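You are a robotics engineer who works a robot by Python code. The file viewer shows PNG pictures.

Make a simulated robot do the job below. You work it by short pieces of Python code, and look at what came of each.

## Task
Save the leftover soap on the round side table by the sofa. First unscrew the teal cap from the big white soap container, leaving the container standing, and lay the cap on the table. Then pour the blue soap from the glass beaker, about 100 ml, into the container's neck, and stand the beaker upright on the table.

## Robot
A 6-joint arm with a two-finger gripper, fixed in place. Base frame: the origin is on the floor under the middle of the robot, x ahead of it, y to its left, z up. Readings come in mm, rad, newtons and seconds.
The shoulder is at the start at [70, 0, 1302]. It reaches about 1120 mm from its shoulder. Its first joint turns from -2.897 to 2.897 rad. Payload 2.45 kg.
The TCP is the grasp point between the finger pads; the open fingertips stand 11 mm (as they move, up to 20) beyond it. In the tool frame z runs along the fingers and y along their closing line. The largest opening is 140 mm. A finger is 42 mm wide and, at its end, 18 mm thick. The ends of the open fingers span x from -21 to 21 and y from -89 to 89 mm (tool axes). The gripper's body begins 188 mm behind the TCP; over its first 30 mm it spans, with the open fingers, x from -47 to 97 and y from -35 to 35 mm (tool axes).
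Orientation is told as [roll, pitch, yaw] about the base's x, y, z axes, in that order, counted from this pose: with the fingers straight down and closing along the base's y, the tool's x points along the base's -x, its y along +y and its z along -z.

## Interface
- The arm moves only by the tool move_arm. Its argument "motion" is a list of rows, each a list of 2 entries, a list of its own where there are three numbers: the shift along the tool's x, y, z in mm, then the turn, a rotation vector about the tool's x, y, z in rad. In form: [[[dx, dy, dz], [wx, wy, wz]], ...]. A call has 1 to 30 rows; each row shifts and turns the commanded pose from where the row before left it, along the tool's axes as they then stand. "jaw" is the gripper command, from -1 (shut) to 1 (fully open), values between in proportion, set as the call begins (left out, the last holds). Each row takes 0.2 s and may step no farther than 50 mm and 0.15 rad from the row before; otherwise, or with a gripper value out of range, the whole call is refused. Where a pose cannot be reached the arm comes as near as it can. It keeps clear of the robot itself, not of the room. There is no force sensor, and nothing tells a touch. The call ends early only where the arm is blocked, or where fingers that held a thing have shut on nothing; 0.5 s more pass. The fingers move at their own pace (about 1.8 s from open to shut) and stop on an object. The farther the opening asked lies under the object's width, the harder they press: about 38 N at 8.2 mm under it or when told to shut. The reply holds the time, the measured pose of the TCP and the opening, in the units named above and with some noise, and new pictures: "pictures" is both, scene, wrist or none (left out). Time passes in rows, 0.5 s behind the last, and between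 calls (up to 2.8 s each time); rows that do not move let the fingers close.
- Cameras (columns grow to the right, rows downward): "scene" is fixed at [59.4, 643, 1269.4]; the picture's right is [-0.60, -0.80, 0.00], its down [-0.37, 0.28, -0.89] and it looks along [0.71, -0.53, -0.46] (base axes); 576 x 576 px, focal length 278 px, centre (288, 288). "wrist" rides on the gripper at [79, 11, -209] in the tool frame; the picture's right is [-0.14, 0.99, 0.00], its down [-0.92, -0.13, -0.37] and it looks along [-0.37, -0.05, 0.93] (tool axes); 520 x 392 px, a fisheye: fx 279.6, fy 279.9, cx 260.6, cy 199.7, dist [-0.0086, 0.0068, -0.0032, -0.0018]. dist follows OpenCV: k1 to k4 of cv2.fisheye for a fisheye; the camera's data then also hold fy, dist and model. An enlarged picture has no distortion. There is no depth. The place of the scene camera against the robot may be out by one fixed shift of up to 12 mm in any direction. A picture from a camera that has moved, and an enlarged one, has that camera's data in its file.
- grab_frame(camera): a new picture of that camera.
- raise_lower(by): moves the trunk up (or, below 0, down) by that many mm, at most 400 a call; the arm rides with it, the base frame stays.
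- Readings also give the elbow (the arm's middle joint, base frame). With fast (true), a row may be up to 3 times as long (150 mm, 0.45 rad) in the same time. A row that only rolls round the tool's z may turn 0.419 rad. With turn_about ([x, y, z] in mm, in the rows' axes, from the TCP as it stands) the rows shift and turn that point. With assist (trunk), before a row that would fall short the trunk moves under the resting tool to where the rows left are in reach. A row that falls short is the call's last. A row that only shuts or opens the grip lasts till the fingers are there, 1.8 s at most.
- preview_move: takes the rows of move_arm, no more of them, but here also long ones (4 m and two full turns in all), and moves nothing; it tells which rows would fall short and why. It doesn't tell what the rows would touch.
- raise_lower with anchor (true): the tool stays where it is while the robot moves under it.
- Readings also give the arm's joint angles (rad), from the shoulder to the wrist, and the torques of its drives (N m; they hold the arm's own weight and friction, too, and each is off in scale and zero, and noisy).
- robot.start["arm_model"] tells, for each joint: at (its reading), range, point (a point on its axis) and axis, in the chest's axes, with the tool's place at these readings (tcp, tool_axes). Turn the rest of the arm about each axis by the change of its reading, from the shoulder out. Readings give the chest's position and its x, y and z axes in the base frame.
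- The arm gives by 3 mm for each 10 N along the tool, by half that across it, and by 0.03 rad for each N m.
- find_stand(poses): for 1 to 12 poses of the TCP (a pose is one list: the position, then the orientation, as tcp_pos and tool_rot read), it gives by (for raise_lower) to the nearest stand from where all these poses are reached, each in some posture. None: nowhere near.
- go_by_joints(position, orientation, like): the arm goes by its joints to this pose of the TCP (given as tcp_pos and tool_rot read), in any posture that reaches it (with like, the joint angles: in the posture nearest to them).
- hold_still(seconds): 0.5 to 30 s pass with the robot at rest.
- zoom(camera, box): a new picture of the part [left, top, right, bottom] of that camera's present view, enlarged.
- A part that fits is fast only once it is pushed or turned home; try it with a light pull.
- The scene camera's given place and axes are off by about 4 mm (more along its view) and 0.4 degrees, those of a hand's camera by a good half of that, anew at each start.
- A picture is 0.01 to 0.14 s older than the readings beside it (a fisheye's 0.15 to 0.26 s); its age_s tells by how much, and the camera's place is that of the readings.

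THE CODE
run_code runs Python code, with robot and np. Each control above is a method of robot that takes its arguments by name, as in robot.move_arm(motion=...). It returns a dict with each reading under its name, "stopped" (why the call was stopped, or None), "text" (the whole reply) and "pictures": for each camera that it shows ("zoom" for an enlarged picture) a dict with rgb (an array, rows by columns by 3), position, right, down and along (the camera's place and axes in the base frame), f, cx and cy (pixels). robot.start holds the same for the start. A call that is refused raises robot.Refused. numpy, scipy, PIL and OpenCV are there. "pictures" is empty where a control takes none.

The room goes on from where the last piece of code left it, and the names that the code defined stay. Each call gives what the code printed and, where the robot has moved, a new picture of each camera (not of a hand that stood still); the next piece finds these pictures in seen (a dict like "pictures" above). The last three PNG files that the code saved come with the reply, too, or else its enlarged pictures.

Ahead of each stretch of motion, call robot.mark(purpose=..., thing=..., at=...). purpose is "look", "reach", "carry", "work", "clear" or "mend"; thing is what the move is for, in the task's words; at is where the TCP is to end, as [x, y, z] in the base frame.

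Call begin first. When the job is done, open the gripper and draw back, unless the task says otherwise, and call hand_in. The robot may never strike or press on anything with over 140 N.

Request:
begin()

```text
The code runs in /workdir/runs/start0.
t: 0.0
tcp_pos: [484.4, -111.0, 1058.7]
tool_rot: [0.001, 0.001, 0.001]
grip_width: 140.1
joint angles: [0.262, 0.358, 0.0, 2.201, 0.0, 0.583, -0.264]
joint torques: [0.03, -16.89, -1.71, -9.21, -0.09, 0.02, 0.09]
elbow: [247.6, -47.4, 1675.4]
trunk travel left (down, up): [-112.0, 118.0]
chest position: [40.2, 0.5, 1301.4]
chest axes: [[1.0, 0.0004, 0.0], [-0.0004, 1.0, 0.0], [0.0, 0.0, 1.0]]
at 0 s; pictures: scene, wrist
```

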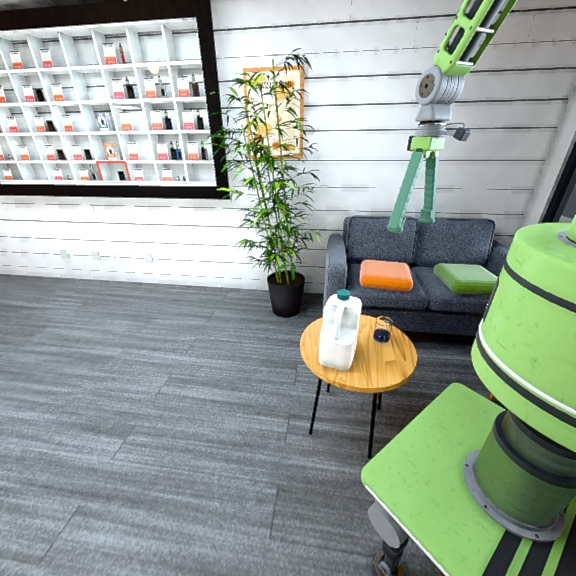

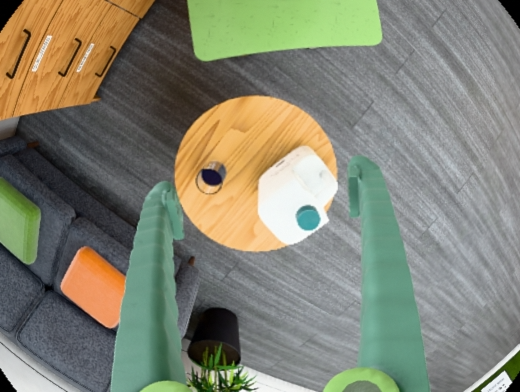

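```python
import pprint
s=robot.start
pprint.pprint({k:v for k,v in s.items() if k!='pictures'})
for k,p in s['pictures'].items():
    print(k,{a:b for a,b in p.items() if a!='rgb'})
z1=robot.zoom(camera='scene',box=[295,275,425,405])
z2=robot.zoom(camera='wrist',box=[170,90,345,265])
for z in (z1,z2):
    print(z['text'])
    for k,p in z['pictures'].items():
        print(k,{a:(b if a!='rgb' else b.shape) for a,b in p.items()})
```

```text
{'arm_model': {'at': [0.26232,
                      0.35779,
                      0.0,
                      2.19999,
                      -0.00017,
                      0.58381,
                      -0.26285],
               'axis': [[0.0, 0.0, -1.0],
                        [0.2594, 0.9658, 0.0],
                        [0.0, 0.0, 0.0],
                        [0.2594, 0.9658, 0.0],
                        [0.5323, -0.143, -0.8344],
                        [0.2593, 0.9658, 0.0],
                        [0.0, -0.0001, -1.0]],
               'point': [[30.0, 0.0, -175.0],
                         [30.0, 0.0, 0.0],
                         [72.2, -11.3, 116.9],
                         [206.9, -47.5, 375.6],
                         [304.6, -73.8, 295.2],
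                         [443.6, -111.1, 77.3],
                         [443.6, -111.1, 7.3]],
               'range': [[-2.86234, 2.86234],
                         [-1.46608, 2.05949],
                         [0.0, 0.0],
                         [0.03491, 2.56563],
                         [-2.86234, 2.86234],
                         [-2.00713, 2.00713],
                         [-3.00197, 3.00197]],
               'slides': [False, False, False, False, False, False, False],
               'tcp': [443.6, -111.1, -242.7],
               'tool_axes': [[-1.0, -0.0005, 0.0],
                             [-0.0005, 1.0, -0.0001],
                             [0.0, -0.0001, -1.0]]},
 'chest axes': [[1.0, 0.0004, 0.0], [-0.0004, 1.0, 0.0], [0.0, 0.0, 1.0]],
 'chest position': [40.2, 0.5, 1301.4],
 'elbow': [247.6, -47.4, 1675.4],
 'grip_width': 140.1,
 'joint angles': [0.262, 0.358, 0.0, 2.201, 0.0, 0.583, -0.264],
 'joint torques': [0.03, -16.89, -1.71, -9.21, -0.09, 0.02, 0.09],
 'stopped': None,
 't': 0.0,
 'tcp_pos': [484.4, -111.0, 1058.7],
 'text': 't: 0.0\n'
         'tcp_pos: [484.4, -111.0, 1058.7]\n'
         'tool_rot: [0.001, 0.001, 0.001]\n'
         'grip_width: 140.1\n'
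         'joint angles: [0.262, 0.358, 0.0, 2.201, 0.0, 0.583, -0.264]\n'
         'joint torques: [0.03, -16.89, -1.71, -9.21, -0.09, 0.02, 0.09]\n'
         'elbow: [247.6, -47.4, 1675.4]\n'
         'trunk travel left (down, up): [-112.0, 118.0]\n'
         'chest position: [40.2, 0.5, 1301.4]\n'
         'chest axes: [[1.0, 0.0004, 0.0], [-0.0004, 1.0, 0.0], [0.0, 0.0, '
         '1.0]]',
 'tool_rot': [0.001, 0.001, 0.001],
 'trunk travel left (down, up)': [-112.0, 118.0]}
scene {'position': array([  59.4,  643. , 1269.4]), 'right': array([-0.5974, -0.8019,  0.    ]), 'down': array([-0.3717,  0.2769, -0.8861]), 'along': array([ 0.7106, -0.5294, -0.4635]), 'f': 278.1, 'cx': 288.0, 'cy': 288.0, 'age_s': 0.031}
wrist {'position': array([ 405.1,  -99.9, 1267.3]), 'right': array([ 0.1373,  0.9905, -0.0026]), 'down': array([ 0.9213, -0.1268,  0.3678]), 'along': array([ 0.3639, -0.0528, -0.9299]), 'f': 279.6, 'cx': 260.6, 'cy': 199.7, 'fy': 279.9, 'dist': array([-0.0086,  0.0068, -0.0032, -0.0018]), 'model': 'fisheye', 'age_s': 0.164}
4.43 times; it has an f, cx and cy of its own
zoom {'position': array([  59.4,  643. , 1269.4]), 'right': array([-0.5974, -0.8019,  0.    ]), 'down': array([-0.3717,  0.2769, -0.8861]), 'along': array([ 0.7106, -0.5294, -0.4635]), 'f': 1232.4, 'cx': -31.0, 'cy': 57.6, 'age_s': 0.031, 'rgb': (576, 576, 3)}
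2.71 times; it has an f, cx and cy of its own
zoom {'position': array([ 405.1,  -99.9, 1267.3]), 'right': array([ 0.1373,  0.9905, -0.0026]), 'down': array([ 0.9213, -0.1268,  0.3678]), 'along': array([ 0.3639, -0.0528, -0.9299]), 'f': 757.7, 'cx': 269.7, 'cy': 329.4, 'age_s': 0.164, 'rgb': (520, 520, 3)}
at 0 s; pictures: 002_zoom.png, 003_zoom.png
```

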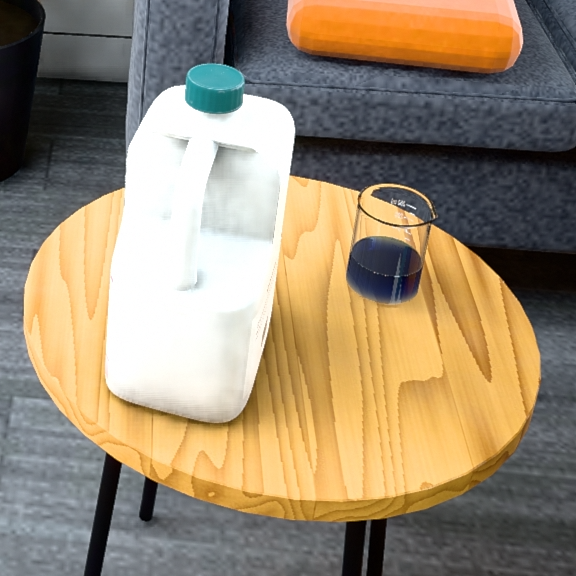

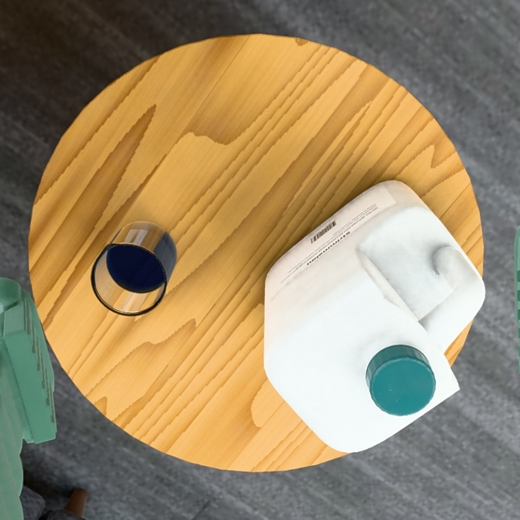

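```python
from PIL import Image
import cv2
from scipy.spatial.transform import Rotation as Rot
from scipy.optimize import least_squares
def ray(p,u,v):
    x=(u-p['cx'])/p['f']; y=(v-p['cy'])/p.get('fy',p['f'])
    if p.get('model')=='fisheye':
        td=np.hypot(x,y); th=td; k=p['dist']
        for i in range(20):
            th=td/(1+k[0]*th**2+k[1]*th**4+k[2]*th**6+k[3]*th**8)
        sc=np.tan(th)/td if td>0 else 1
        x*=sc;y*=sc
    d=p['along']+x*p['right']+y*p['down']
    return np.array(p['position'],float),d/np.linalg.norm(d)
def proj(p,X):
    X=np.atleast_2d(X)-p['position']
    x=X@p['right'];y=X@p['down'];z=X@p['along']
    if p.get('model')=='fisheye':
        r=np.hypot(x,y);th=np.arctan2(r,z);k=p['dist']
        td=th*(1+k[0]*th**2+k[1]*th**4+k[2]*th**6+k[3]*th**8)
        return np.stack([p['cx']+p['f']*td*x/r,p['cy']+p['fy']*td*y/r],1)
    return np.stack([p['cx']+p['f']*x/z,p['cy']+p['f']*y/z],1)
def tri(*rs):
    A=np.zeros((3,3));b=np.zeros(3)
    for o,d in rs:
        M=np.eye(3)-np.outer(d,d);A+=M;b+=M@o
    X=np.linalg.solve(A,b)
    return X,[np.linalg.norm(np.cross(X-o,d)) for o,d in rs]
def onz(p,u,v,z):
    o,d=ray(p,u,v);return o+d*(z-o[2])/d[2]
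np.set_printoptions(precision=3,suppress=True)
S0=z1['pictures']['zoom'];W0=z2['pictures']['zoom']
print('cap',tri(ray(S0,215,77),ray(W0,403,386)))
print('beaker rim',tri(ray(S0,397,205),ray(W0,129,279)))
Sc=robot.zoom(camera='scene',box=[318,280,368,330])['pictures']['zoom']
Sb=robot.zoom(camera='scene',box=[358,305,408,355])['pictures']['zoom']
Wb=robot.zoom(camera='wrist',box=[181,148,241,208])['pictures']['zoom']
```

```text
cap (array([644.748, -41.251, 792.65 ]), [np.float64(0.5142662383617658), np.float64(0.5142662383617492)])
beaker rim (array([ 595.384, -258.792,  606.295]), [np.float64(1.8551885478667602), np.float64(1.855188547866819)])
at 0 s; pictures: 004_zoom.png, 005_zoom.png, 006_zoom.png
```

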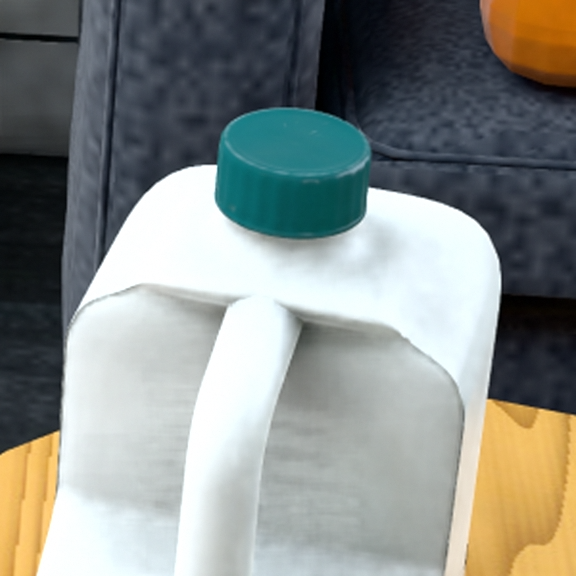

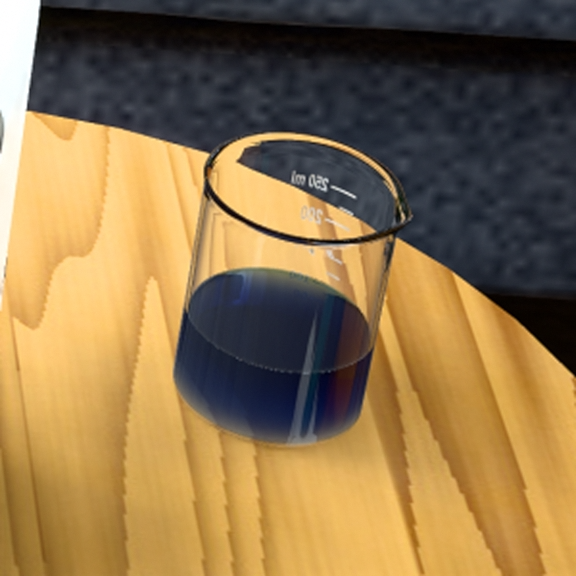

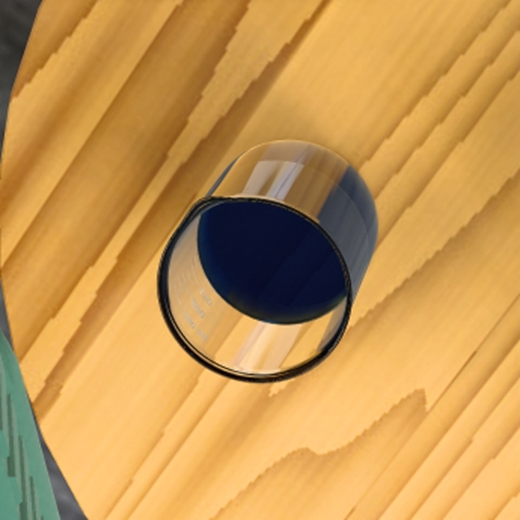

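```python
Wc=robot.zoom(camera='wrist',box=[278,188,338,248])['pictures']['zoom']
def fitcircle(obs,x0):
    def res(x):
        r=[]
        for p,pts in obs:
            for u,v in pts:
                P=onz(p,u,v,x[2]); r.append(np.hypot(P[0]-x[0],P[1]-x[1])-x[3])
        return r
    o=least_squares(res,x0);return o.x,np.round(o.fun,1)
tabS=[(24,310),(36,258),(80,209),(124,188),(300,177),(350,188),(450,234),(500,279),(530,327),(541,372),(525,425),(480,467),(420,492),(340,501),(260,494),(200,479),(120,443),(60,395),(33,352)]
tabW=[(260,34),(190,43),(120,79),(70,131),(40,190),(29,255),(50,338),(100,411),(170,457),(255,471),(320,463),(484,250),(470,175),(430,109),(370,61),(310,40)]
print('table',fitcircle([(S0,tabS),(W0,tabW)],[550,-120,500,240]))
rimS=[(206,180),(215,153),(245,137),(285,134),(330,143),(370,165),(395,190),(380,235),(335,243),(290,238),(250,224),(220,203)]
rimW=[(240,199),(280,205),(315,224),(340,256),(351,295),(340,335),(310,367),(265,380),(220,372),(185,346),(164,305),(162,265),(175,235)]
print('rim',fitcircle([(Sb,rimS),(Wb,rimW)],[595,-258,606,35]))
liqS=[(188,310),(200,285),(230,271),(265,268),(310,278),(350,300),(373,335),(355,363),(310,372),(260,367),(215,348)]
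liqW=[(197,240),(205,275),(235,310),(280,324),(320,316),(345,295)]
print('liq',fitcircle([(Sb,liqS),(Wb,liqW)],[595,-258,560,35]))
basS=[(175,380),(190,408),(230,433),(280,444),(320,441),(350,428)]
basW=[(240,155),(280,140),(320,146),(355,170),(377,215)]
print('base',fitcircle([(Sb,basS),(Wb,basW)],[595,-258,520,35]))
print('spout',tri(ray(Sb,411,217),ray(Wb,203,198)))
```

```text
table (array([ 639.012, -148.732,  509.649,  237.965]), array([-1.8, -4.6, -3.2, -3.2,  2.4,  5. ,  5.8,  2.8,  1.6,  2.9,  2.6,
        2.2,  2.4,  1.2,  1.2,  1.8,  3. ,  3.6,  1.3, -3.1, -3.2, -4.8,
       -5.5, -4.3, -2. , -3.7,  0.2,  3.4,  0.1,  0.5, -1. , -0.4, -0.2,
       -0.5, -2.6]))
rim (array([ 597.492, -259.452,  604.541,   34.111]), array([-1.9, -2. , -0.5,  0.7,  1. , -0.1,  1. ,  2.6,  1.5,  0.6, -0.3,
       -1.3, -1.2, -1.3, -0.6, -0.1,  1.1,  1. ,  1.4,  1.1,  0.9,  0. ,
       -1.1, -1.2, -1.3]))
liq (array([ 596.235, -260.469,  545.188,   32.963]), array([-1.2, -2.1, -1.6, -0.4, -0. ,  0.5,  1.5,  0.9, -0.9, -0.6, -0.1,
       -2.1, -0.5,  1.4,  2. ,  2. ,  1.2]))
base (array([ 596.113, -259.522,  512.649,   32.151]), array([-0.7, -0.4, -0.3, -0.2,  0.6,  2.5, -0.9, -1.4, -1.2, -0.1,  1.9]))
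spout (array([ 559.724, -269.685,  608.68 ]), [np.float64(1.9716667754374229), np.float64(1.9716667754374342)])
at 0 s; pictures: 007_zoom.png
```

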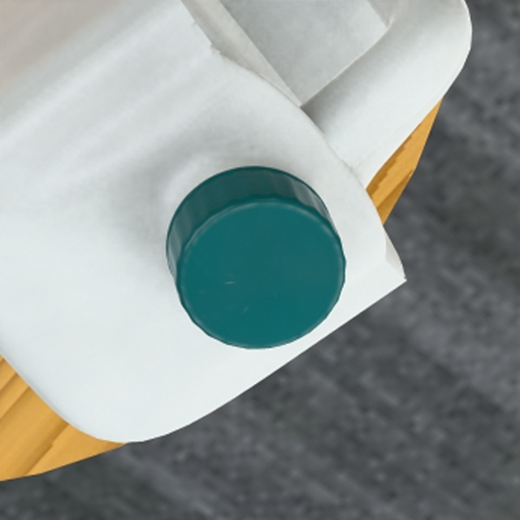

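```python
capS=[(219,140),(232,119),(262,109),(295,107),(330,114),(358,129),(371,152),(360,169),(330,178),(295,178),(260,170),(232,157)]
capW=[(177,275),(188,235),(220,207),(260,198),(300,207),(332,235),(345,272),(333,312),(300,340),(260,349),(218,340),(188,313)]
print('cap',fitcircle([(Sc,capS),(Wc,capW)],[645,-41,792,24]))
g=robot.zoom(camera='scene',box=[365,110,495,240])['pictures']['zoom']
g2=robot.zoom(camera='wrist',box=[120,140,420,392])['pictures']['zoom']
g3=robot.zoom(camera='scene',box=[380,180,440,240])['pictures']['zoom']
```

```text
cap (array([645.281, -41.887, 792.229,  23.106]), array([-0.3, -0.8, -0.6,  0.5,  0.6,  0.4,  1. ,  1.8,  1.3,  0.5, -0.5,
       -0.3, -1. , -0.5, -0.6, -1.1, -1.4, -1. ,  0.3,  1.2,  1.1,  0.4,
       -0.2, -0.9]))
at 0 s; pictures: 008_zoom.png, 009_zoom.png, 010_zoom.png
```

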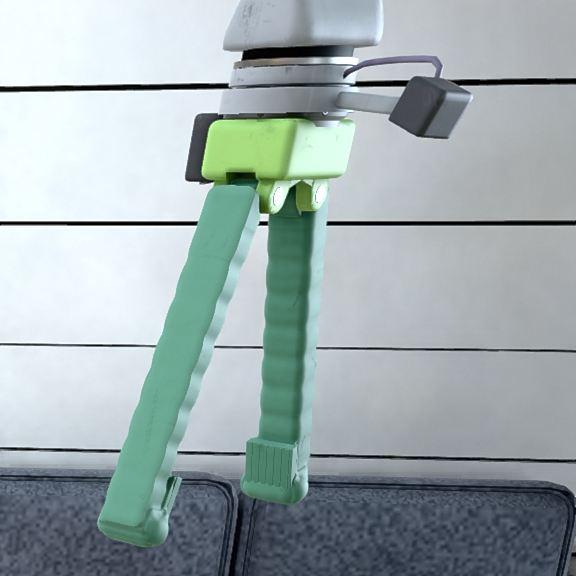

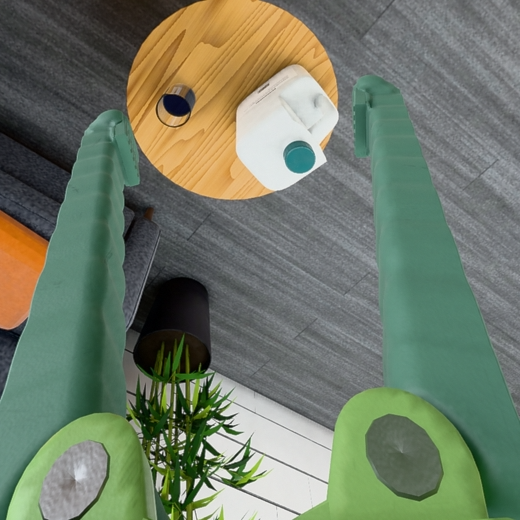

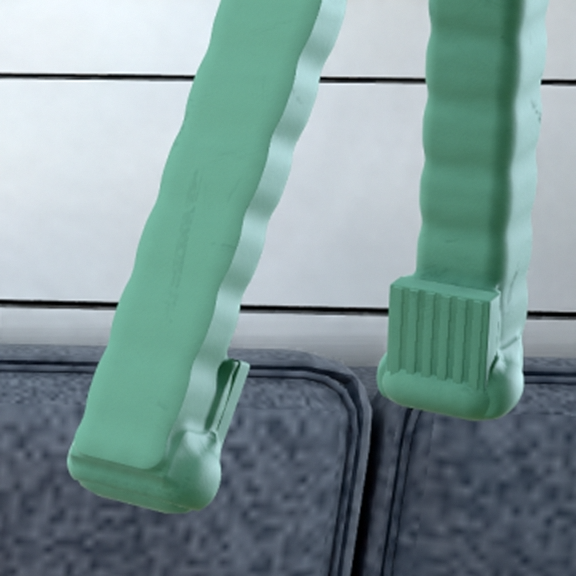

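```python
Sj=robot.zoom(camera='scene',box=[298,285,388,375])['pictures']['zoom']
Wj=robot.zoom(camera='wrist',box=[243,140,353,250])['pictures']['zoom']
for uv in [(107,385),(120,399),(205,421),(235,419),(252,392),(268,335)]:
    print('S',uv,onz(S0,*uv,512))
for uv in [(266,278),(285,255),(330,218),(375,186),(395,180)]:
    print('W',uv,onz(W0,*uv,515))
# handle recess corners
print(tri(ray(Sc,463,405),ray(W0,360,244)))
print(tri(ray(Sc,68,330),ray(Wc,406,280)))
print(tri(ray(Sc,400,332),ray(Wc,216,51)))
print(tri(ray(Sc,140,286),ray(Wc,385,228)))
print(tri(ray(Sc,302,320),ray(Wc,301,106)))
SS=s['pictures']['scene'];WW=s['pictures']['wrist']
print('base corners',tri(ray(SS,363,470),ray(WW,381,42)),tri(ray(SS,455,383),ray(WW,199,59)))
```

```text
S (107, 385) [649.972  51.698 512.   ]
S (120, 399) [630.344  54.417 512.   ]
S (205, 421) [567.892  14.631 512.   ]
S (235, 419) [554.308  -7.528 512.   ]
S (252, 392) [567.852 -43.897 512.   ]
S (268, 335) [ 610.064 -112.886  512.   ]
W (266, 278) [ 642.041 -138.534  515.   ]
W (285, 255) [ 620.19  -115.746  515.   ]
W (330, 218) [588.075 -65.755 515.   ]
W (375, 186) [562.064 -18.001 515.   ]
W (395, 180) [558.843   2.122 515.   ]
(array([566.315, -52.11 , 727.309]), [np.float64(8.064410929199587), np.float64(8.06441092919958)])
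(array([687.017,  10.864, 723.372]), [np.float64(1.8685708506438858), np.float64(1.8685708506437992)])
(array([596.694, -43.319, 746.437]), [np.float64(0.46419642084380197), np.float64(0.4641964208437082)])
(array([660.789,   2.461, 746.827]), [np.float64(1.8822636648180087), np.float64(1.882263664818128)])
(array([616.056, -20.727, 749.22 ]), [np.float64(0.008962915465193535), np.float64(0.008962915465116125)])
base corners (array([280.082, 243.558, 528.492]), [np.float64(3.5017891164006283), np.float64(3.501789116400492)]) (array([ 280.354, -248.635,  522.645]), [np.float64(2.167801934659877), np.float64(2.1678019346599355)])
at 0 s; pictures: 011_zoom.png, 012_zoom.png
```

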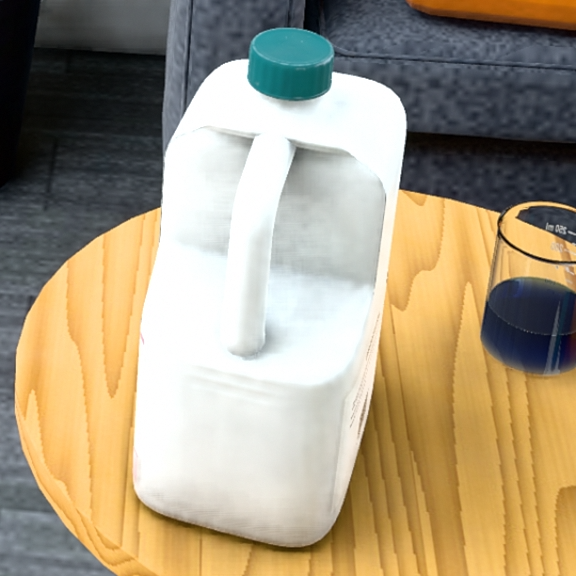

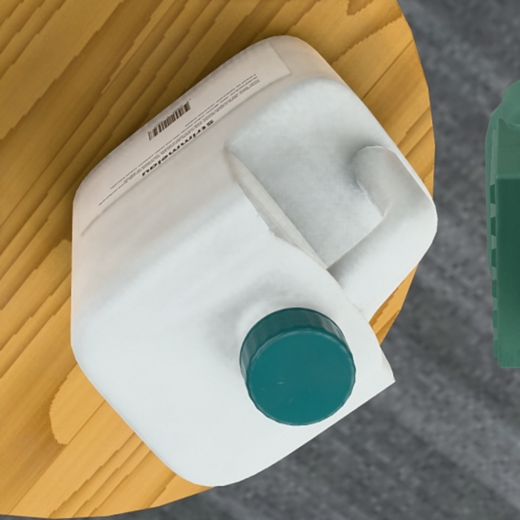

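```python
R0=np.diag([-1.,1,-1])
def Rof(rpy): return Rot.from_euler('xyz',rpy).as_matrix()@R0
def rpyof(R): return Rot.from_matrix(R@R0.T).as_euler('xyz')
P0=np.array(s['tcp_pos']);Rt=Rof(s['tool_rot'])
def toolx(p,u,v,x,P=P0,R=Rt):
    o,d=ray(p,u,v);o=R.T@(o-P);d=R.T@d
    return o+d*(x-o[0])/d[0]
for uv in [(355,157),(369,155),(353,90),(366,92),(358,76),(125,186),(139,183),(113,125),(127,120)]:
    print(uv,toolx(g2,*uv,16),toolx(g2,*uv,-16))
for uv in [(391,283),(490,292),(487,390),(389,378)]:
    print(uv,toolx(g3,*uv,16),toolx(g3,*uv,-16))
C=np.array([645.3,-41.9,792.2]);dv=(Sc['position']-C)[:2];dv/=np.linalg.norm(dv)
for z in (792,772,770,768,766,760): print(z,proj(Sc,[*(C[:2]+23.1*dv),z]))
AM=s['arm_model'];ax=np.array(AM['axis']);pt=np.array(AM['point']);q0=np.array(AM['at']);rng=np.array(AM['range'])
def fk(q,chz,full=False):
    R=np.eye(3);t=np.zeros(3);pts=[]
    for i in range(7):
        pts.append(R@pt[i]+t)
        if i==2: continue
        Ri=Rot.from_rotvec(ax[i]/np.linalg.norm(ax[i])*(q[i]-q0[i])).as_matrix()
        t=t+R@(pt[i]-Ri@pt[i]);R=R@Ri
    c=np.array([40.2,.5,chz])
    out=(R@np.array(AM['tcp'])+t+c,R@np.array(AM['tool_axes']).T)
    return out+(np.array(pts)+c,) if full else out
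J=[0,1,3,4,5,6]
def ik(P,R,chz,qi):
    def res(x):
        q=np.zeros(7);q[J]=x;p,r=fk(q,chz)
        return np.r_[p-P,300*Rot.from_matrix(r@R.T).as_rotvec()]
    o=least_squares(res,np.clip(np.array(qi)[J],rng[J,0]+1e-3,rng[J,1]-1e-3),bounds=(rng[J,0],rng[J,1]))
    q=np.zeros(7);q[J]=o.x;return q,np.linalg.norm(o.fun)
def Rz(a): return Rot.from_rotvec([0,0,a]).as_matrix()
def side(psi,sl,up=True):
    psi,sl=np.radians([psi,sl]);z=np.array([np.cos(psi)*np.cos(sl),np.sin(psi)*np.cos(sl),-np.sin(sl)])
    x=np.array([0,0,1.])-z*z[2];x/=np.linalg.norm(x)
    if not up:x=-x
    return np.stack([x,np.cross(z,x),z],1)
for chz in (1190,1250,1301):
    print(chz,'cap',ik(np.array([645,-42,787]),R0,chz,q0))
    for xy in [(470,-180),(500,-120),(480,-260),(520,-300)]:
        print('  capdown',xy,ik(np.array([*xy,530]),R0,chz,q0))
    for psi in (-55,-65):
        for sl in (15,25,35):
            print('  ',psi,sl,ik(np.array([596,-260,555]),side(psi,sl),chz,[0,1.9,0,.8,1,-1.2,2]))
```

```text
(355, 157) [ 16.     47.075 -86.666] [-16.     65.06  -25.262]
(369, 155) [ 16.     52.454 -86.435] [-16.     73.15  -24.914]
(353, 90) [16.    72.344  1.034] [-16.    103.063 106.635]
(366, 92) [16.    77.728 -6.461] [-16.    111.161  95.363]
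(358, 76) [16.    85.105 32.47 ] [-16.    122.256 153.914]
(125, 186) [ 16.    -43.17  -87.336] [-16.    -70.664 -26.269]
(139, 183) [ 16.    -37.798 -86.252] [-16.    -62.586 -24.639]
(113, 125) [ 16.    -76.331  -5.476] [ -16.    -120.537   96.844]
(127, 120) [ 16.    -69.487   1.119] [ -16.    -110.244  106.762]
(391, 283) [ 16.     -9.566 -46.174] [-16.    -69.437 -33.376]
(490, 292) [ 16.    -68.153 -36.209] [ -16.    -132.613  -22.631]
(487, 390) [ 16.    -80.57   -4.719] [ -16.    -146.003   11.326]
(389, 378) [ 16.    -20.149 -17.22 ] [-16.    -80.848  -2.155]
792 [[288.851 177.311]]
772 [[282.907 233.899]]
770 [[282.319 239.5  ]]
768 [[281.732 245.09 ]]
766 [[281.146 250.669]]
760 [[279.394 267.346]]
1190 cap (array([ 0.074,  0.894,  0.   ,  1.723,  0.   ,  0.525, -0.074]), np.float64(1.1110318925622268e-13))
  capdown (470, -180) (array([ 0.424,  1.366,  0.   ,  1.819, -0.001, -0.044, -0.423]), np.float64(1.9213205031920056e-12))
  capdown (500, -120) (array([ 0.273,  1.367,  0.   ,  1.798, -0.002, -0.024, -0.272]), np.float64(8.828820204800653e-13))
  capdown (480, -260) (array([ 0.566,  1.38 ,  0.   ,  1.685,  0.   ,  0.077, -0.567]), np.float64(3.1563050993158777e-13))
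  capdown (520, -300) (array([ 0.589,  1.413,  0.   ,  1.506,  0.   ,  0.223, -0.589]), np.float64(3.340083775873769e-13))
   -55 15 (array([-0.038,  1.95 ,  0.   ,  1.203,  1.116, -1.345,  3.002]), np.float64(59.96004027026893))
   -55 25 (array([ 0.004,  1.771,  0.   ,  1.412,  1.09 , -1.15 ,  3.002]), np.float64(60.590905301776985))
   -55 35 (array([ 0.07 ,  1.627,  0.   ,  1.557,  1.024, -0.958,  3.002]), np.float64(53.168282563305944))
   -65 15 (array([-0.074,  1.936,  0.   ,  1.152,  1.3  , -1.315,  3.002]), np.float64(36.284362255356584))
   -65 25 (array([-0.033,  1.775,  0.   ,  1.341,  1.282, -1.131,  3.002]), np.float64(39.71297094938241))
   -65 35 (array([ 0.031,  1.639,  0.   ,  1.487,  1.227, -0.944,  3.002]), np.float64(35.94830620831192))
1250 cap (array([ 0.074,  1.014,  0.   ,  1.681,  0.   ,  0.447, -0.074]), np.float64(5.733881043617767e-12))
  capdown (470, -180) (array([ 0.424,  1.51 ,  0.   ,  1.681, -0.001, -0.049, -0.423]), np.float64(4.623794684925055e-13))
  capdown (500, -120) (array([ 0.273,  1.511,  0.   ,  1.66 , -0.002, -0.029, -0.272]), np.float64(1.1510243987725423e-13))
  capdown (480, -260) (array([ 0.566,  1.523,  0.   ,  1.545,  0.001,  0.074, -0.567]), np.float64(2.276165367314151e-13))
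  capdown (520, -300) (array([ 0.589,  1.558,  0.   ,  1.36 ,  0.   ,  0.224, -0.589]), np.float64(8.14844365147344e-14))
   -55 15 (array([-0.023,  2.059,  0.   ,  1.064,  1.085, -1.295,  3.002]), np.float64(45.98666188305207))
   -55 25 (array([ 0.007,  1.949,  0.   ,  1.196,  1.073, -1.149,  3.002]), np.float64(49.860730449793344))
   -55 35 (array([ 0.07 ,  1.792,  0.   ,  1.37 ,  1.018, -0.96 ,  3.002]), np.float64(47.11775005112128))
   -65 15 (array([-0.062,  2.059,  0.   ,  0.998,  1.269, -1.277,  3.002]), np.float64(22.10867071287462))
   -65 25 (array([-0.029,  1.943,  0.   ,  1.14 ,  1.263, -1.127,  3.002]), np.float64(28.747732782249205))
   -65 35 (array([ 0.032,  1.799,  0.   ,  1.306,  1.218, -0.945,  3.002]), np.float64(29.4712240259177))
1301 cap (array([ 0.074,  1.12 ,  0.   ,  1.627,  0.   ,  0.394, -0.074]), np.float64(2.6429318411571386e-13))
  capdown (470, -180) (array([ 0.424,  1.633,  0.   ,  1.545, -0.001, -0.037, -0.423]), np.float64(7.967580806221031e-14))
  capdown (500, -120) (array([ 0.273,  1.634,  0.   ,  1.523, -0.003, -0.016, -0.271]), np.float64(2.2657110472620257e-13))
  capdown (480, -260) (array([ 0.566,  1.648,  0.   ,  1.405,  0.   ,  0.089, -0.567]), np.float64(3.1179426831647675e-13))
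  capdown (520, -300) (array([ 0.589,  1.688,  0.   ,  1.207,  0.   ,  0.246, -0.589]), np.float64(2.3708307564661643e-13))
   -55 15 (array([-0.002,  2.059,  0.   ,  1.065,  1.059, -1.211,  3.002]), np.float64(55.31371868254453))
   -55 25 (array([ 0.022,  2.059,  0.   ,  1.053,  1.045, -1.114,  3.002]), np.float64(37.628923350102475))
   -55 35 (array([ 0.075,  1.938,  0.   ,  1.192,  1.005, -0.953,  3.002]), np.float64(38.23970025218222))
   -65 15 (array([-0.042,  2.059,  0.   ,  1.005,  1.247, -1.193,  3.002]), np.float64(42.252398191195645))
   -65 25 (array([-0.017,  2.059,  0.   ,  0.994,  1.235, -1.098,  3.002]), np.float64(16.390425579294515))
   -65 35 (array([ 0.037,  1.939,  0.   ,  1.137,  1.203, -0.938,  3.002]), np.float64(20.212446152286482))
at 0 s; pictures: none, as the robot has not moved
```

```python
from scipy.spatial.transform import Slerp
from scipy.interpolate import PchipInterpolator
cmd={'P':np.array([484.0,-110.8,1058.7]),'R':R0.copy()}
def rows_of(poses,P=None,R=None):
    P=cmd['P'] if P is None else P;R=cmd['R'] if R is None else R
    rows=[]
    for p,r in poses:
        rows.append([(R.T@(p-P)).tolist(),Rot.from_matrix(R.T@r).as_rotvec().tolist()]);P,R=p,r
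    return rows
def ease(n,ramp=2):
    w=np.array([min(1,(i+1)/(ramp+1),(n-i)/(ramp+1)) for i in range(n)]);return np.cumsum(w)/w.sum()
def timed(f,v=35,w=0.135,ramp=2):
    # f(u), u in 0..1 -> (P,R); resample evenly under the step limits
    us=np.linspace(0,1,201);ps=[f(u) for u in us]
    d=[max(np.linalg.norm(b[0]-a[0])/v,np.linalg.norm(Rot.from_matrix(a[1].T@b[1]).as_rotvec())/w,1e-6) for a,b in zip(ps,ps[1:])]
    c=np.r_[0,np.cumsum(d)];n=1
    while np.diff(np.r_[0,ease(n,ramp)]).max()*c[-1]>1.0:n+=1
    return [f(u) for u in np.interp(ease(n,ramp)*c[-1],c,us)]
def line(P,R,Pa=None,Ra=None,**k):
    Pa=cmd['P'].copy() if Pa is None else Pa;Ra=cmd['R'].copy() if Ra is None else Ra
    rv=Rot.from_matrix(R@Ra.T).as_rotvec();P=np.array(P,float)
    return timed(lambda u:(Pa+u*(P-Pa),Rot.from_rotvec(u*rv).as_matrix()@Ra),**k)
log=[]
def go(poses,jaw=None,pictures=None,**k):
    a=dict(motion=rows_of(poses),**k)
    if jaw is not None:a['jaw']=jaw
    if pictures:a['pictures']=pictures
    r=robot.move_arm(**a);cmd['P'],cmd['R']=poses[-1][0].copy(),poses[-1][1].copy()
    log.append(r);print(r['text'])
    print('err',np.array(r['tcp_pos'])-cmd['P'],Rot.from_matrix(Rof(r['tool_rot'])@cmd['R'].T).as_rotvec(),'stopped',r['stopped'])
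    return r
def jw(w): return w/70-1
# pour feasibility
for chz in (1301,1360,1419):
  for psip in (-30,-15,0,15,30):
    out=[];q=[0,1.5,0,1.5,0.2,-1.2,-2.5]
    Rg=side(psip,28);sd=np.array([np.cos(np.radians(psip-105)),np.sin(np.radians(psip-105)),0]);axs=np.cross([0,0,1],sd)
    for th in (0,60,95,110):
        T=Rot.from_rotvec(axs*np.radians(th)).as_matrix()
        P=np.array([645,-42,815+(60 if th==0 else 0)])+T@(-36*sd+np.array([0,0,-48]))
        q,e=ik(P,T@Rg,chz,q);out.append(f"{th}:{np.round(q[[4,5,6]],2)} e{e:.0f}")
    print(chz,psip,*out)
```

```text
1301 -30 0:[ 0.79 -1.22 -2.98] e0 60:[ 0.5  -1.84 -1.99] e0 95:[ 0.69 -2.01 -1.44] e18 110:[ 0.85 -2.01 -1.2 ] e33
1301 -15 0:[ 0.4  -1.39 -2.99] e0 60:[-0.02 -1.96 -2.16] e0 95:[ 0.22 -2.01 -1.54] e60 110:[ 0.55 -2.01 -1.2 ] e77
1301 0 0:[ 0.1  -1.51 -3.  ] e40 60:[-0.58 -1.87 -2.36] e0 95:[-0.69 -2.01 -1.83] e38 110:[-0.7  -2.01 -1.57] e71
1301 15 0:[-0.67 -1.14 -3.  ] e81 60:[-1.02 -1.69 -2.4 ] e0 95:[-1.   -1.99 -1.84] e0 110:[-0.99 -2.01 -1.57] e30
1301 30 0:[-1.14 -1.06 -3.  ] e65 60:[-1.38 -1.56 -2.27] e0 95:[-1.33 -1.87 -1.71] e0 110:[-1.23 -1.99 -1.46] e0
1360 -30 0:[ 0.79 -1.23 -2.97] e0 60:[ 0.49 -1.8  -2.01] e0 95:[ 0.61 -2.01 -1.49] e3 110:[ 0.76 -2.01 -1.28] e17
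1360 -15 0:[ 0.4  -1.4  -2.99] e0 60:[-0.02 -1.91 -2.16] e0 95:[ 0.13 -2.01 -1.58] e40 110:[ 0.38 -2.01 -1.29] e56
1360 0 0:[ 0.1  -1.51 -3.  ] e40 60:[-0.57 -1.84 -2.34] e0 95:[-0.6  -2.01 -1.77] e24 110:[-0.55 -2.01 -1.48] e54
1360 15 0:[-0.67 -1.17 -3.  ] e84 60:[-1.01 -1.67 -2.36] e0 95:[-0.97 -1.95 -1.77] e0 110:[-0.91 -2.01 -1.5 ] e17
1360 30 0:[-1.16 -1.07 -3.  ] e68 60:[-1.38 -1.55 -2.23] e0 95:[-1.3  -1.85 -1.64] e0 110:[-1.19 -1.96 -1.38] e0
1419 -30 0:[ 0.79 -1.22 -2.98] e0 60:[ 0.48 -1.74 -2.04] e0 95:[ 0.6  -1.93 -1.51] e24 110:[ 0.72 -1.98 -1.26] e41
1419 -15 0:[ 0.4  -1.38 -3.  ] e0 60:[-0.02 -1.84 -2.16] e0 95:[ 0.09 -2.01 -1.59] e29 110:[ 0.31 -2.01 -1.29] e52
1419 0 0:[ 0.09 -1.49 -3.  ] e40 60:[-0.56 -1.78 -2.3 ] e0 95:[-0.51 -2.   -1.74] e26 110:[-0.48 -2.01 -1.48] e51
1419 15 0:[-0.67 -1.19 -3.  ] e84 60:[-1.01 -1.63 -2.3 ] e0 95:[-0.97 -1.87 -1.74] e23 110:[-0.88 -1.97 -1.5 ] e41
1419 30 0:[-1.16 -1.09 -3.  ] e67 60:[-1.38 -1.54 -2.16] e0 95:[-1.3  -1.78 -1.61] e25 110:[-1.22 -1.87 -1.39] e41
at 0 s; pictures: none, as the robot has not moved
```

```python
Pa=cmd['P'].copy();Pb=np.array([645.3,-41.9,845.]);YAW0=-3.0
Pm=np.array([630,-48,960.])
def f(u): return ((1-u)**2*Pa+2*u*(1-u)*Pm+u*u*Pb, Rz(YAW0*u)@R0)
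ps=timed(f,v=35,w=0.145,ramp=1);print(len(ps))
pv=robot.preview_move(motion=rows_of(ps));print(pv['text'])
robot.mark(purpose='reach',thing='teal cap',at=[645,-42,790])
r1=go(ps,jaw=jw(80),pictures='both')
```

```text
22
every row is in reach
t: 4.9
tcp_pos: [646.0, -40.6, 845.5]
tool_rot: [-0.001, -0.004, -2.998]
grip_width: 80.2
joint angles: [0.072, 1.002, 0.0, 1.681, -0.002, 0.461, 2.927]
joint torques: [0.22, -27.04, -1.67, -7.89, -0.09, -0.05, 0.01]
elbow: [441.8, -28.1, 1491.6]
joints allow a turn about the tool's z of: [0.0, -5.934]
trunk travel left (down, up): [-112.0, 118.0]
chest position: [40.1, 0.4, 1301.4]
chest axes: [[1.0, 0.0, 0.0001], [0.0, 1.0, 0.0001], [-0.0001, -0.0001, 1.0]]
err [0.7 1.3 0.5] [0.    0.004 0.002] stopped None
at 5 s; pictures: scene, wrist
```

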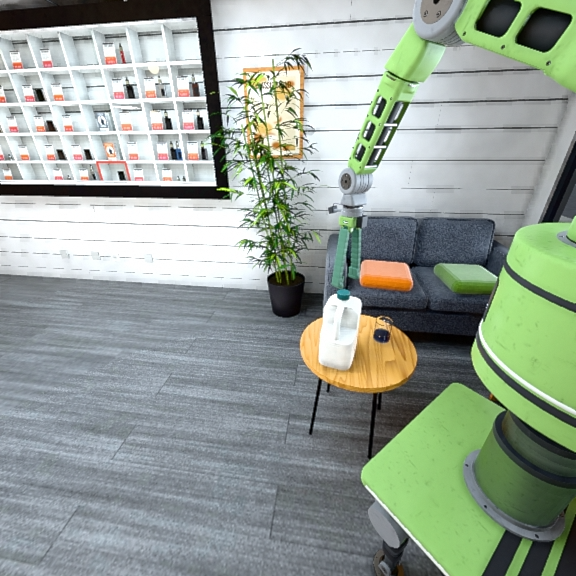

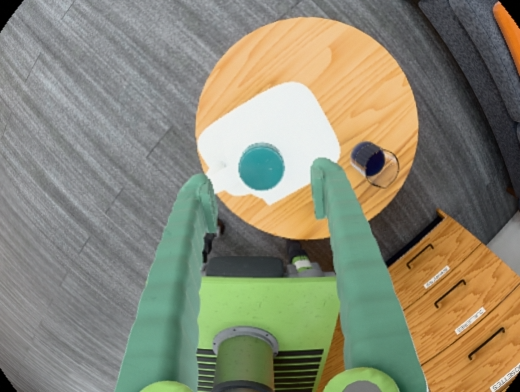

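```python
def Z(cam,box): return robot.zoom(camera=cam,box=box)['pictures']['zoom']
W1c=Z('wrist',[182,95,342,255]);W1b=Z('wrist',[338,127,412,201]);S1=Z('scene',[315,250,375,310])
print(proj(W1c,C),proj(W1b,[597,-260,605]),proj(S1,r1['tcp_pos']))
```

```text
[[254.292 268.973]] [[284.979 328.327]] [[282.216 277.978]]
at 5 s; pictures: 016_zoom.png, 017_zoom.png, 018_zoom.png
```

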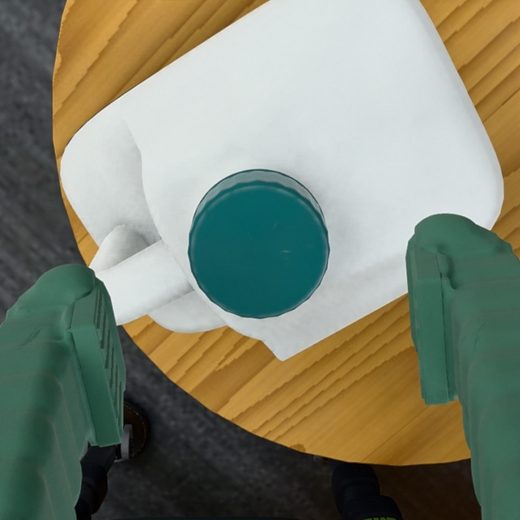

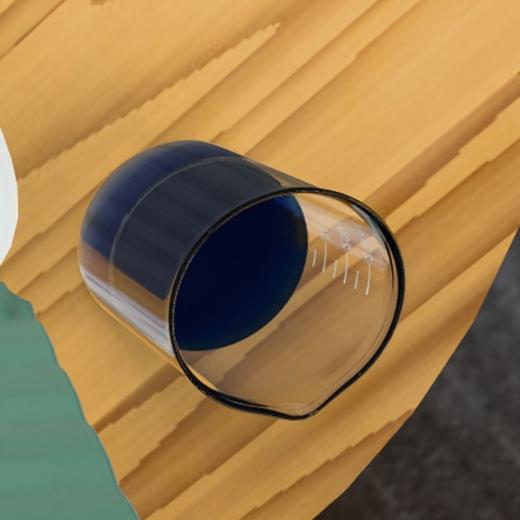

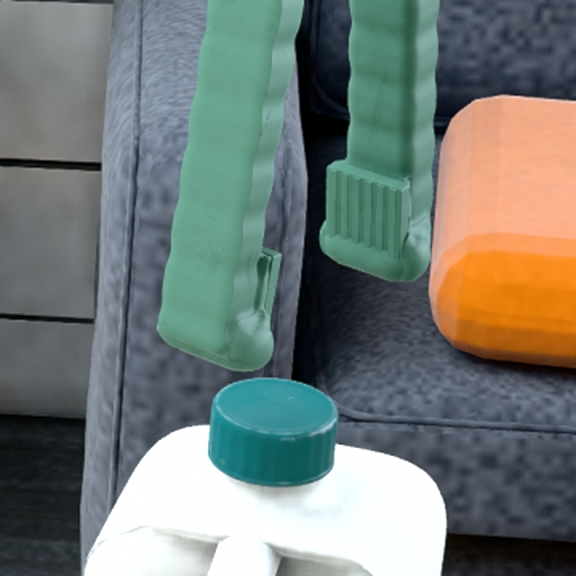

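```python
def teal_contour(p,n=40):
    a=p['rgb'].astype(float);m=((a[...,1]-a[...,0]>25)&(a[...,2]-a[...,0]>28)&(a[...,2]>a[...,1]*0.93)).astype(np.uint8)
    m=cv2.morphologyEx(m,cv2.MORPH_OPEN,np.ones((3,3),np.uint8));m=cv2.morphologyEx(m,cv2.MORPH_CLOSE,np.ones((5,5),np.uint8))
    c=max(cv2.findContours(m,cv2.RETR_EXTERNAL,cv2.CHAIN_APPROX_NONE)[0],key=cv2.contourArea)[:,0]
    return c[np.linspace(0,len(c)-1,n).astype(int)]+.5
W1t=Z('wrist',[185,5,430,250])
def table_edge(p,c,z,r,n=72):
    from scipy.ndimage import map_coordinates as mc
    a=p['rgb'].astype(float);o=a[...,0]-a[...,2];gr=a[...,1]-a[...,0];L=a.mean(2);out=[]
    for t in np.linspace(0,2*np.pi,n,endpoint=False):
        rr=np.linspace(r-22,r+22,133);uv=proj(p,np.stack([c[0]+rr*np.cos(t),c[1]+rr*np.sin(t),rr*0+z],1))
        if uv.min()<1 or uv[:,0].max()>a.shape[1]-2 or uv[:,1].max()>a.shape[0]-2: continue
        co=[uv[:,1]-.5,uv[:,0]-.5];v=mc(o,co,order=1);l=mc(L,co,order=1);gg=mc(gr,co,order=1)
        if v[:15].min()<50 or v[-15:].max()>20 or l[-15:].mean()>160 or gg[-15:].mean()>15: continue
        i=np.where(v>45)[0].max();th=(v[max(i-12,0):i-4].mean()+v[i+6:i+14].mean())/2;i=np.where(v>th)[0].max()
        if l[i+5:i+12].mean()>170: continue
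        out.append(uv[i])
    return np.array(out)
tW0=table_edge(W0,(639,-149),510,238);tW1=table_edge(W1t,(642,-149),510,238);print(len(tW0),len(tW1))
print(fitcircle([(W0,tW0),(W1t,tW1)],[640,-150,510,238]))
capW1=[(190,252),(199,213),(225,189),(260,181),(295,190),(320,215),(329,250),(319,285),(295,309),(260,318),(224,309),(199,285)]
rimW1=[(172,325),(179,280),(203,238),(240,208),(290,191),(335,196),(375,218),(397,255),(400,300),(385,343),(200,387),(180,358)]
print(fitcircle([(Wc,capW),(W1c,capW1)],[645,-41,792,24]))
print(fitcircle([(Wb,rimW),(W1b,rimW1)],[595,-258,606,35]))
for p in (W1c,W1b,W1t,r1['pictures']['wrist'],seen['wrist']): print(p['position'],p['along'],p['right'])
```

```text
51 55
(array([ 644.093, -150.372,  502.195,  239.301]), array([ 0.1, -0.4,  0. ,  0.8,  0.3,  0.5,  0.4,  0.6,  0.8,  0.3,  0.8,
        0.6,  1.1,  0.2,  0.6,  0.3,  0.4,  0.4,  0.4,  0.7, -0.1,  0.2,
       -0.2,  0.3, -0.5, -0.3, -0.4, -0.3, -0.2, -0.7, -0.3, -1.2, -0.4,
       -1. , -0.6, -1.1, -1.1, -1. , -0.8, -1. , -0.8, -0.9, -0.4, -0.8,
       -0.6, -1. , -0.7, -0.7, -0.7, -0.3, -0.6,  0.9,  0.2,  0.6, -0. ,
        0.4,  0.1, -0.1,  0.4, -0.5,  0. , -0.5, -0.6, -0.7, -0.8, -0.5,
       -0.9, -0.3, -1.1, -0.5, -1. , -0.4, -0.6, -0.5, -0.3, -0.6,  0.2,
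       -0.1,  0.3,  0.8,  0.3,  0.8,  0.2,  0.6,  0.4,  0.1,  0.5,  0.3,
        0.7,  0.4,  1.1,  0.5,  0.9,  0.6,  0.7,  0.8,  0.6,  1. ,  0.5,
        1. ,  0.5,  0.6,  0.5,  0.4,  0.7,  0.3]))
(array([649.346, -42.143, 786.348,  23.192]), array([-1.7, -0.4,  0.3,  0.3,  0.3,  0.5,  1.4,  1.6,  0.8, -0.5, -1.5,
       -2. , -1.7, -0.8, -0.2,  0.3,  1. ,  1.3,  1.2,  1. ,  0.8, -0. ,
       -0.7, -1.2]))
(array([ 601.74 , -261.945,  596.526,   34.432]), array([ 0.8,  0.7,  1.1,  1. ,  1.4,  0.5, -0. , -0.7, -0.9, -1.3, -1.7,
       -0.8, -0.3, -1.4, -1. , -0.2,  0.2,  0.6,  0.4,  0.9,  1. ,  1.1,
        1.2, -1.1, -1.5]))
[ 724.2  -41.8 1054.6] [-0.371 -0.002 -0.928] [ 0.007 -1.    -0.001]
[ 724.2  -41.8 1054.6] [-0.371 -0.002 -0.928] [ 0.007 -1.    -0.001]
[ 724.2  -41.8 1054.6] [-0.371 -0.002 -0.928] [ 0.007 -1.    -0.001]
[ 724.2  -41.8 1054.6] [-0.371 -0.002 -0.928] [ 0.007 -1.    -0.001]
[ 724.2  -41.8 1054.6] [-0.371 -0.002 -0.928] [ 0.007 -1.    -0.001]
at 5 s; pictures: 019_zoom.png
```

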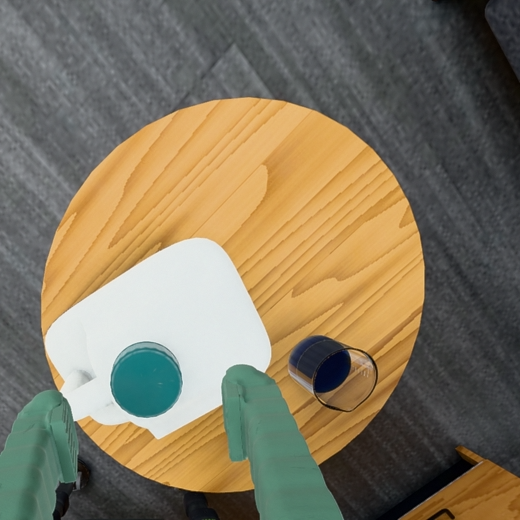

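```python
# nominal wrist camera in tool frame
Rn=np.stack([Rt.T@WW['right'],Rt.T@WW['down'],Rt.T@WW['along']],1);pn=Rt.T@(WW['position']-P0)
Rt1=Rof(r1['tool_rot']);P1=np.array(r1['tcp_pos'])
print(pn,Rt1.T@(W1c['position']-P1));print(Rn.T);print(np.stack([Rt1.T@W1c[k] for k in('right','down','along')]))
class BA:
    def __init__(s): s.v={};s.pr={};s.f=[]
    def var(s,n,x,sig=None):
        s.v[n]=np.array(x,float)
        if sig is not None:s.pr[n]=(np.array(x,float),np.array(sig,float))
    def un(s,x):
        o={};i=0
        for n,v in s.v.items():o[n]=x[i:i+len(v)];i+=len(v)
        return o
    def res(s,x):
        V=s.un(x);return np.concatenate([(V[n]-m)/sg for n,(m,sg) in s.pr.items()]+[np.ravel(f(V)) for _,f in s.f])
    def solve(s,show=True):
        o=least_squares(s.res,np.concatenate(list(s.v.values())),x_scale='jac',loss='soft_l1',f_scale=2.0);s.v=s.un(o.x)
        sd=s.un(np.sqrt(np.diag(np.linalg.pinv(o.jac.T@o.jac))))
        if show:
            for n in s.v:print(n,np.round(s.v[n],2),'+-',np.round(sd[n],2))
            print({n:round(float(np.sqrt(np.mean(np.square(f(s.v))))),2) for n,f in s.f})
views={}
def toolpose(V,k):
    P,R=views[k]
    if k in V: return P+V[k][:3],Rot.from_rotvec(V[k][3:]*1e-3).as_matrix()@R
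    return P,R
def cam(p,k,V=None):
    V=ba.v if V is None else V;q=dict(p)
    if k=='S':
        M=Rot.from_rotvec(V['sc'][3:]*1e-3).as_matrix();q['position']=p['position']+V['sc'][:3]
        for a in('right','down','along'):q[a]=M@p[a]
    else:
        P,R=toolpose(V,k);M=R@Rot.from_rotvec(V['wc'][3:]*1e-3).as_matrix()@Rn
        q['position']=P+R@(pn+V['wc'][:3]);q['right'],q['down'],q['along']=M.T
    return q
def addview(k,p,free=True):
    M=np.stack([p['right'],p['down'],p['along']],1)@np.linalg.inv(Rn);R=Rot.from_matrix(M).as_matrix()
    views[k]=(p['position']-R@pn,R)
    if free: ba.var(k,np.zeros(6),[.6,.6,.6,1.5,1.5,1.5])
def rays(p,pts):
    pts=np.array(pts,float);d=p['along']+np.outer((pts[:,0]-p['cx'])/p['f'],p['right'])+np.outer((pts[:,1]-p['cy'])/p['f'],p['down'])
    return p['position'],d
def circ(p,pts,c):
    o,d=rays(p,pts);X=o+d*((c[2]-o[2])/d[:,2])[:,None];return np.hypot(X[:,0]-c[0],X[:,1]-c[1])-c[3]
def addc(name,p,k,pts,get,sig): ba.f.append((name+k,lambda V:circ(cam(p,k,V),pts,get(V))/sig))
def addp(name,p,k,uv,get,sig): ba.f.append((name+k,lambda V:(proj(cam(p,k,V),get(V))[0]-uv)/sig))
ba=BA();ba.var('sc',np.zeros(6),[7,7,7,5,5,5]);ba.var('wc',np.zeros(6),[2,2,2.5,3,3,3])
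addview('v0',W0);addview('v1',W1c)
ba.var('cap',[649,-42,786,23]);ba.var('tab',[644,-150,502,239]);ba.var('rim',[601,-262,596,34]);ba.var('sp',[563,-270,597]);ba.var('bas',[503,32])
for p,k,pts,sg in[(Sc,'S',capS,1.2),(Wc,'v0',capW,1),(W1c,'v1',capW1,.8)]:addc('cap',p,k,pts,lambda V:V['cap'],sg)
for p,k,pts,sg in[(S0,'S',tabS,2.5),(W0,'v0',tW0,2),(W1t,'v1',tW1,2)]:addc('tab',p,k,pts,lambda V:V['tab'],sg)
for p,k,pts,sg in[(Sb,'S',rimS,1.2),(Wb,'v0',rimW,.8),(W1b,'v1',rimW1,.8)]:addc('rim',p,k,pts,lambda V:V['rim'],sg)
basW1=[(79,250),(86,212),(112,175),(150,148),(190,140),(85,283)]
for p,k,pts,sg in[(Sb,'S',basS,1.5),(Wb,'v0',basW,1.2),(W1b,'v1',basW1,1.2)]:addc('bas',p,k,pts,lambda V:np.r_[V['rim'][:2],V['bas']],sg)
for p,k,uv in[(Sb,'S',(410,216)),(Wb,'v0',(204,200)),(W1b,'v1',(299,417))]:addp('sp',p,k,uv,lambda V:V['sp'],4)
ba.var('hx',[16]);ba.var('pad0',[64,-25]);ba.var('pad1',[37,-18])
def padpt(k,pn_,sx,sy):
    def g(V):
        P,R=toolpose(V,k);return P+R@np.array([sx*V['hx'][0],sy*V[pn_][0],V[pn_][1]])
    return g
addp('pa',g3,'S',(391,283),padpt('v0','pad0',-1,-1),3);addp('pb',g3,'S',(490,295),padpt('v0','pad0',1,-1),3);addp('pc',g3,'S',(249,364),padpt('v0','pad0',1,1),3)
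addp('pd',S1,'S',(328,167),padpt('v1','pad1',1,1),2.5);addp('pe',S1,'S',(402,187),padpt('v1','pad1',-1,1),3);addp('pf',S1,'S',(281,253),padpt('v1','pad1',-1,-1),2.5)
ba.solve()
Wp=Z('wrist',[180,140,350,260])
```

```text
[  79.497   11.388 -208.509] [  76.386   12.169 -209.419]
[[-0.138  0.99   0.003]
 [-0.921 -0.127 -0.369]
 [-0.365 -0.054  0.929]]
[[-0.136  0.991  0.001]
 [-0.921 -0.126 -0.367]
 [-0.364 -0.05   0.93 ]]
sc [ 6.65 -3.86 -0.74  7.16 -1.61 -2.37] +- [3.45 3.59 3.83 2.23 2.24 3.74]
wc [-1.64 -1.49 -0.11 -0.99  1.14 -0.16] +- [1.02 0.81 2.39 1.33 1.48 2.73]
v0 [-0.12 -0.16  0.09  0.01  0.17  0.22] +- [0.57 0.59 0.57 1.43 1.41 1.4 ]
v1 [ 0.07  0.19 -0.09 -0.17 -0.25 -0.03] +- [0.57 0.59 0.57 1.41 1.44 1.42]
cap [648.79 -42.27 788.77  23.05] +- [0.65 0.61 2.98 0.21]
tab [ 643.85 -150.13  503.42  238.72] +- [0.84 0.89 3.8  1.06]
rim [ 601.59 -261.42  597.7    34.3 ] +- [0.81 1.1  3.49 0.21]
sp [ 565.35 -271.81  600.04] +- [1.16 1.62 3.88]
bas [507.05  34.18] +- [3.86 0.55]
hx [15.65] +- [0.49]
pad0 [ 62.79 -30.06] +- [1.11 2.78]
pad1 [ 37.59 -25.78] +- [0.94 2.83]
{'capS': 0.39, 'capv0': 0.52, 'capv1': 0.23, 'tabS': 0.58, 'tabv0': 0.14, 'tabv1': 0.14, 'rimS': 0.65, 'rimv0': 0.28, 'rimv1': 0.32, 'basS': 0.29, 'basv0': 0.21, 'basv1': 0.19, 'spS': 0.62, 'spv0': 0.12, 'spv1': 0.59, 'paS': 0.37, 'pbS': 0.95, 'pcS': 0.54, 'pdS': 0.53, 'peS': 0.47, 'pfS': 0.29}
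at 5 s; pictures: 020_zoom.png
```

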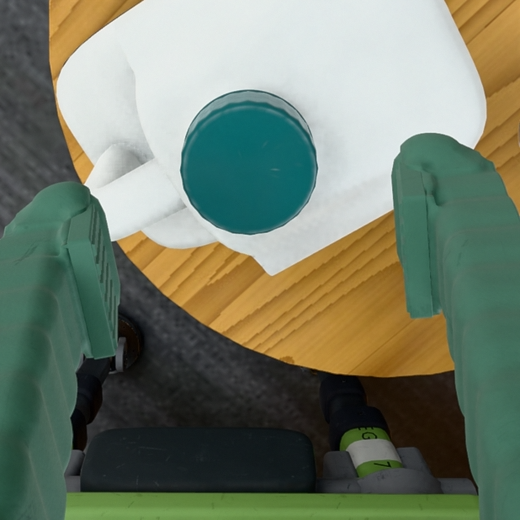

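```python
pn=np.array([78.7,11.3,-209.]);addview('v0',W0);addview('v1',W1c);print(views['v0'][0],views['v1'][0],rpyof(views['v1'][1]))
addp('pg',g2,'v0',(355,157),padpt('v0','pad0',1,1),1.2);addp('ph',g2,'v0',(139,183),padpt('v0','pad0',1,-1),1.2)
addp('pi',W1c,'v1',(424,404),padpt('v1','pad1',1,1),2);addp('pj',W1c,'v1',(121,443),padpt('v1','pad1',1,-1),2)
ba.solve()
from PIL import ImageDraw
def ring(c,r,z,n=60):
    t=np.linspace(0,2*np.pi,n);return np.stack([c[0]+r*np.cos(t),c[1]+r*np.sin(t),t*0+z],1)
def over(p,curves,name,sc=1):
    im=Image.fromarray(p['rgb']).resize((p['rgb'].shape[1]*sc,p['rgb'].shape[0]*sc),Image.LANCZOS);d=ImageDraw.Draw(im)
    for c in curves:
        uv=proj(p,c)*sc
        if len(uv)==1:
            u,v=uv[0];d.line([u-5,v,u+5,v],fill='red');d.line([u,v-5,u,v+5],fill='red')
        else:d.line([tuple(x) for x in uv],fill='red')
    im.save(name)
P,R=toolpose(ba.v,'v0')
over(cam(g3,'S'),[P+np.array([[-21,sy*y,11] for y in(71,89)]+[[21,sy*y,11] for y in (89,71)]+[[-21,sy*71,11]])@R.T for sy in(1,-1)]+[P+np.array([[x,sy*80+9*np.cos(t),2+9*np.sin(t)] for t in np.linspace(0,6.3,30)])@R.T for sy in(1,-1) for x in(-13,13)],'a.png')
```

```text
[ 483.602 -110.912 1058.21 ] [644.143 -42.575 845.811] [ 0.002 -0.003 -2.996]
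sc [ 3.38  3.9   6.78  6.74  7.66 -0.62] +- [5.29 4.42 4.3  2.78 3.   3.82]
wc [11.86 -1.98  0.85 -2.82 -3.14  2.64] +- [1.28 0.51 2.46 1.34 1.88 2.91]
v0 [ 5.32  0.1   0.56  0.73 -2.41  0.37] +- [4.76 0.56 0.66 1.49 2.   1.41]
v1 [-12.75  -0.13  -0.62   0.03  -1.44  -0.53] +- [5.   0.55 0.68 1.43 1.68 1.46]
cap [647.39 -40.98 785.97  23.21] +- [4.92 0.61 3.38 0.24]
tab [ 641.75 -149.82  498.69  240.48] +- [5.03 0.93 4.53 1.37]
rim [ 598.65 -261.58  594.04   34.56] +- [4.94 1.31 4.1  0.25]
sp [ 562.14 -271.93  596.57] +- [4.97 1.8  4.48]
bas [502.31  34.25] +- [4.6  0.57]
hx [1.51] +- [0.71]
pad0 [ 60.4  -33.06] +- [0.87 3.04]
pad1 [ 35.85 -32.28] +- [0.56 3.12]
{'capS': 0.69, 'capv0': 1.42, 'capv1': 0.57, 'tabS': 1.0, 'tabv0': 0.37, 'tabv1': 0.23, 'rimS': 0.59, 'rimv0': 0.44, 'rimv1': 0.4, 'basS': 0.41, 'basv0': 0.1, 'basv1': 0.24, 'spS': 0.78, 'spv0': 0.33, 'spv1': 0.76, 'paS': 6.75, 'pbS': 14.54, 'pcS': 12.99, 'pdS': 17.41, 'peS': 3.82, 'pfS': 6.01, 'pgv0': 2.99, 'phv0': 2.13, 'piv1': 1.61, 'pjv1': 1.8}
at 5 s; pictures: a.png
```

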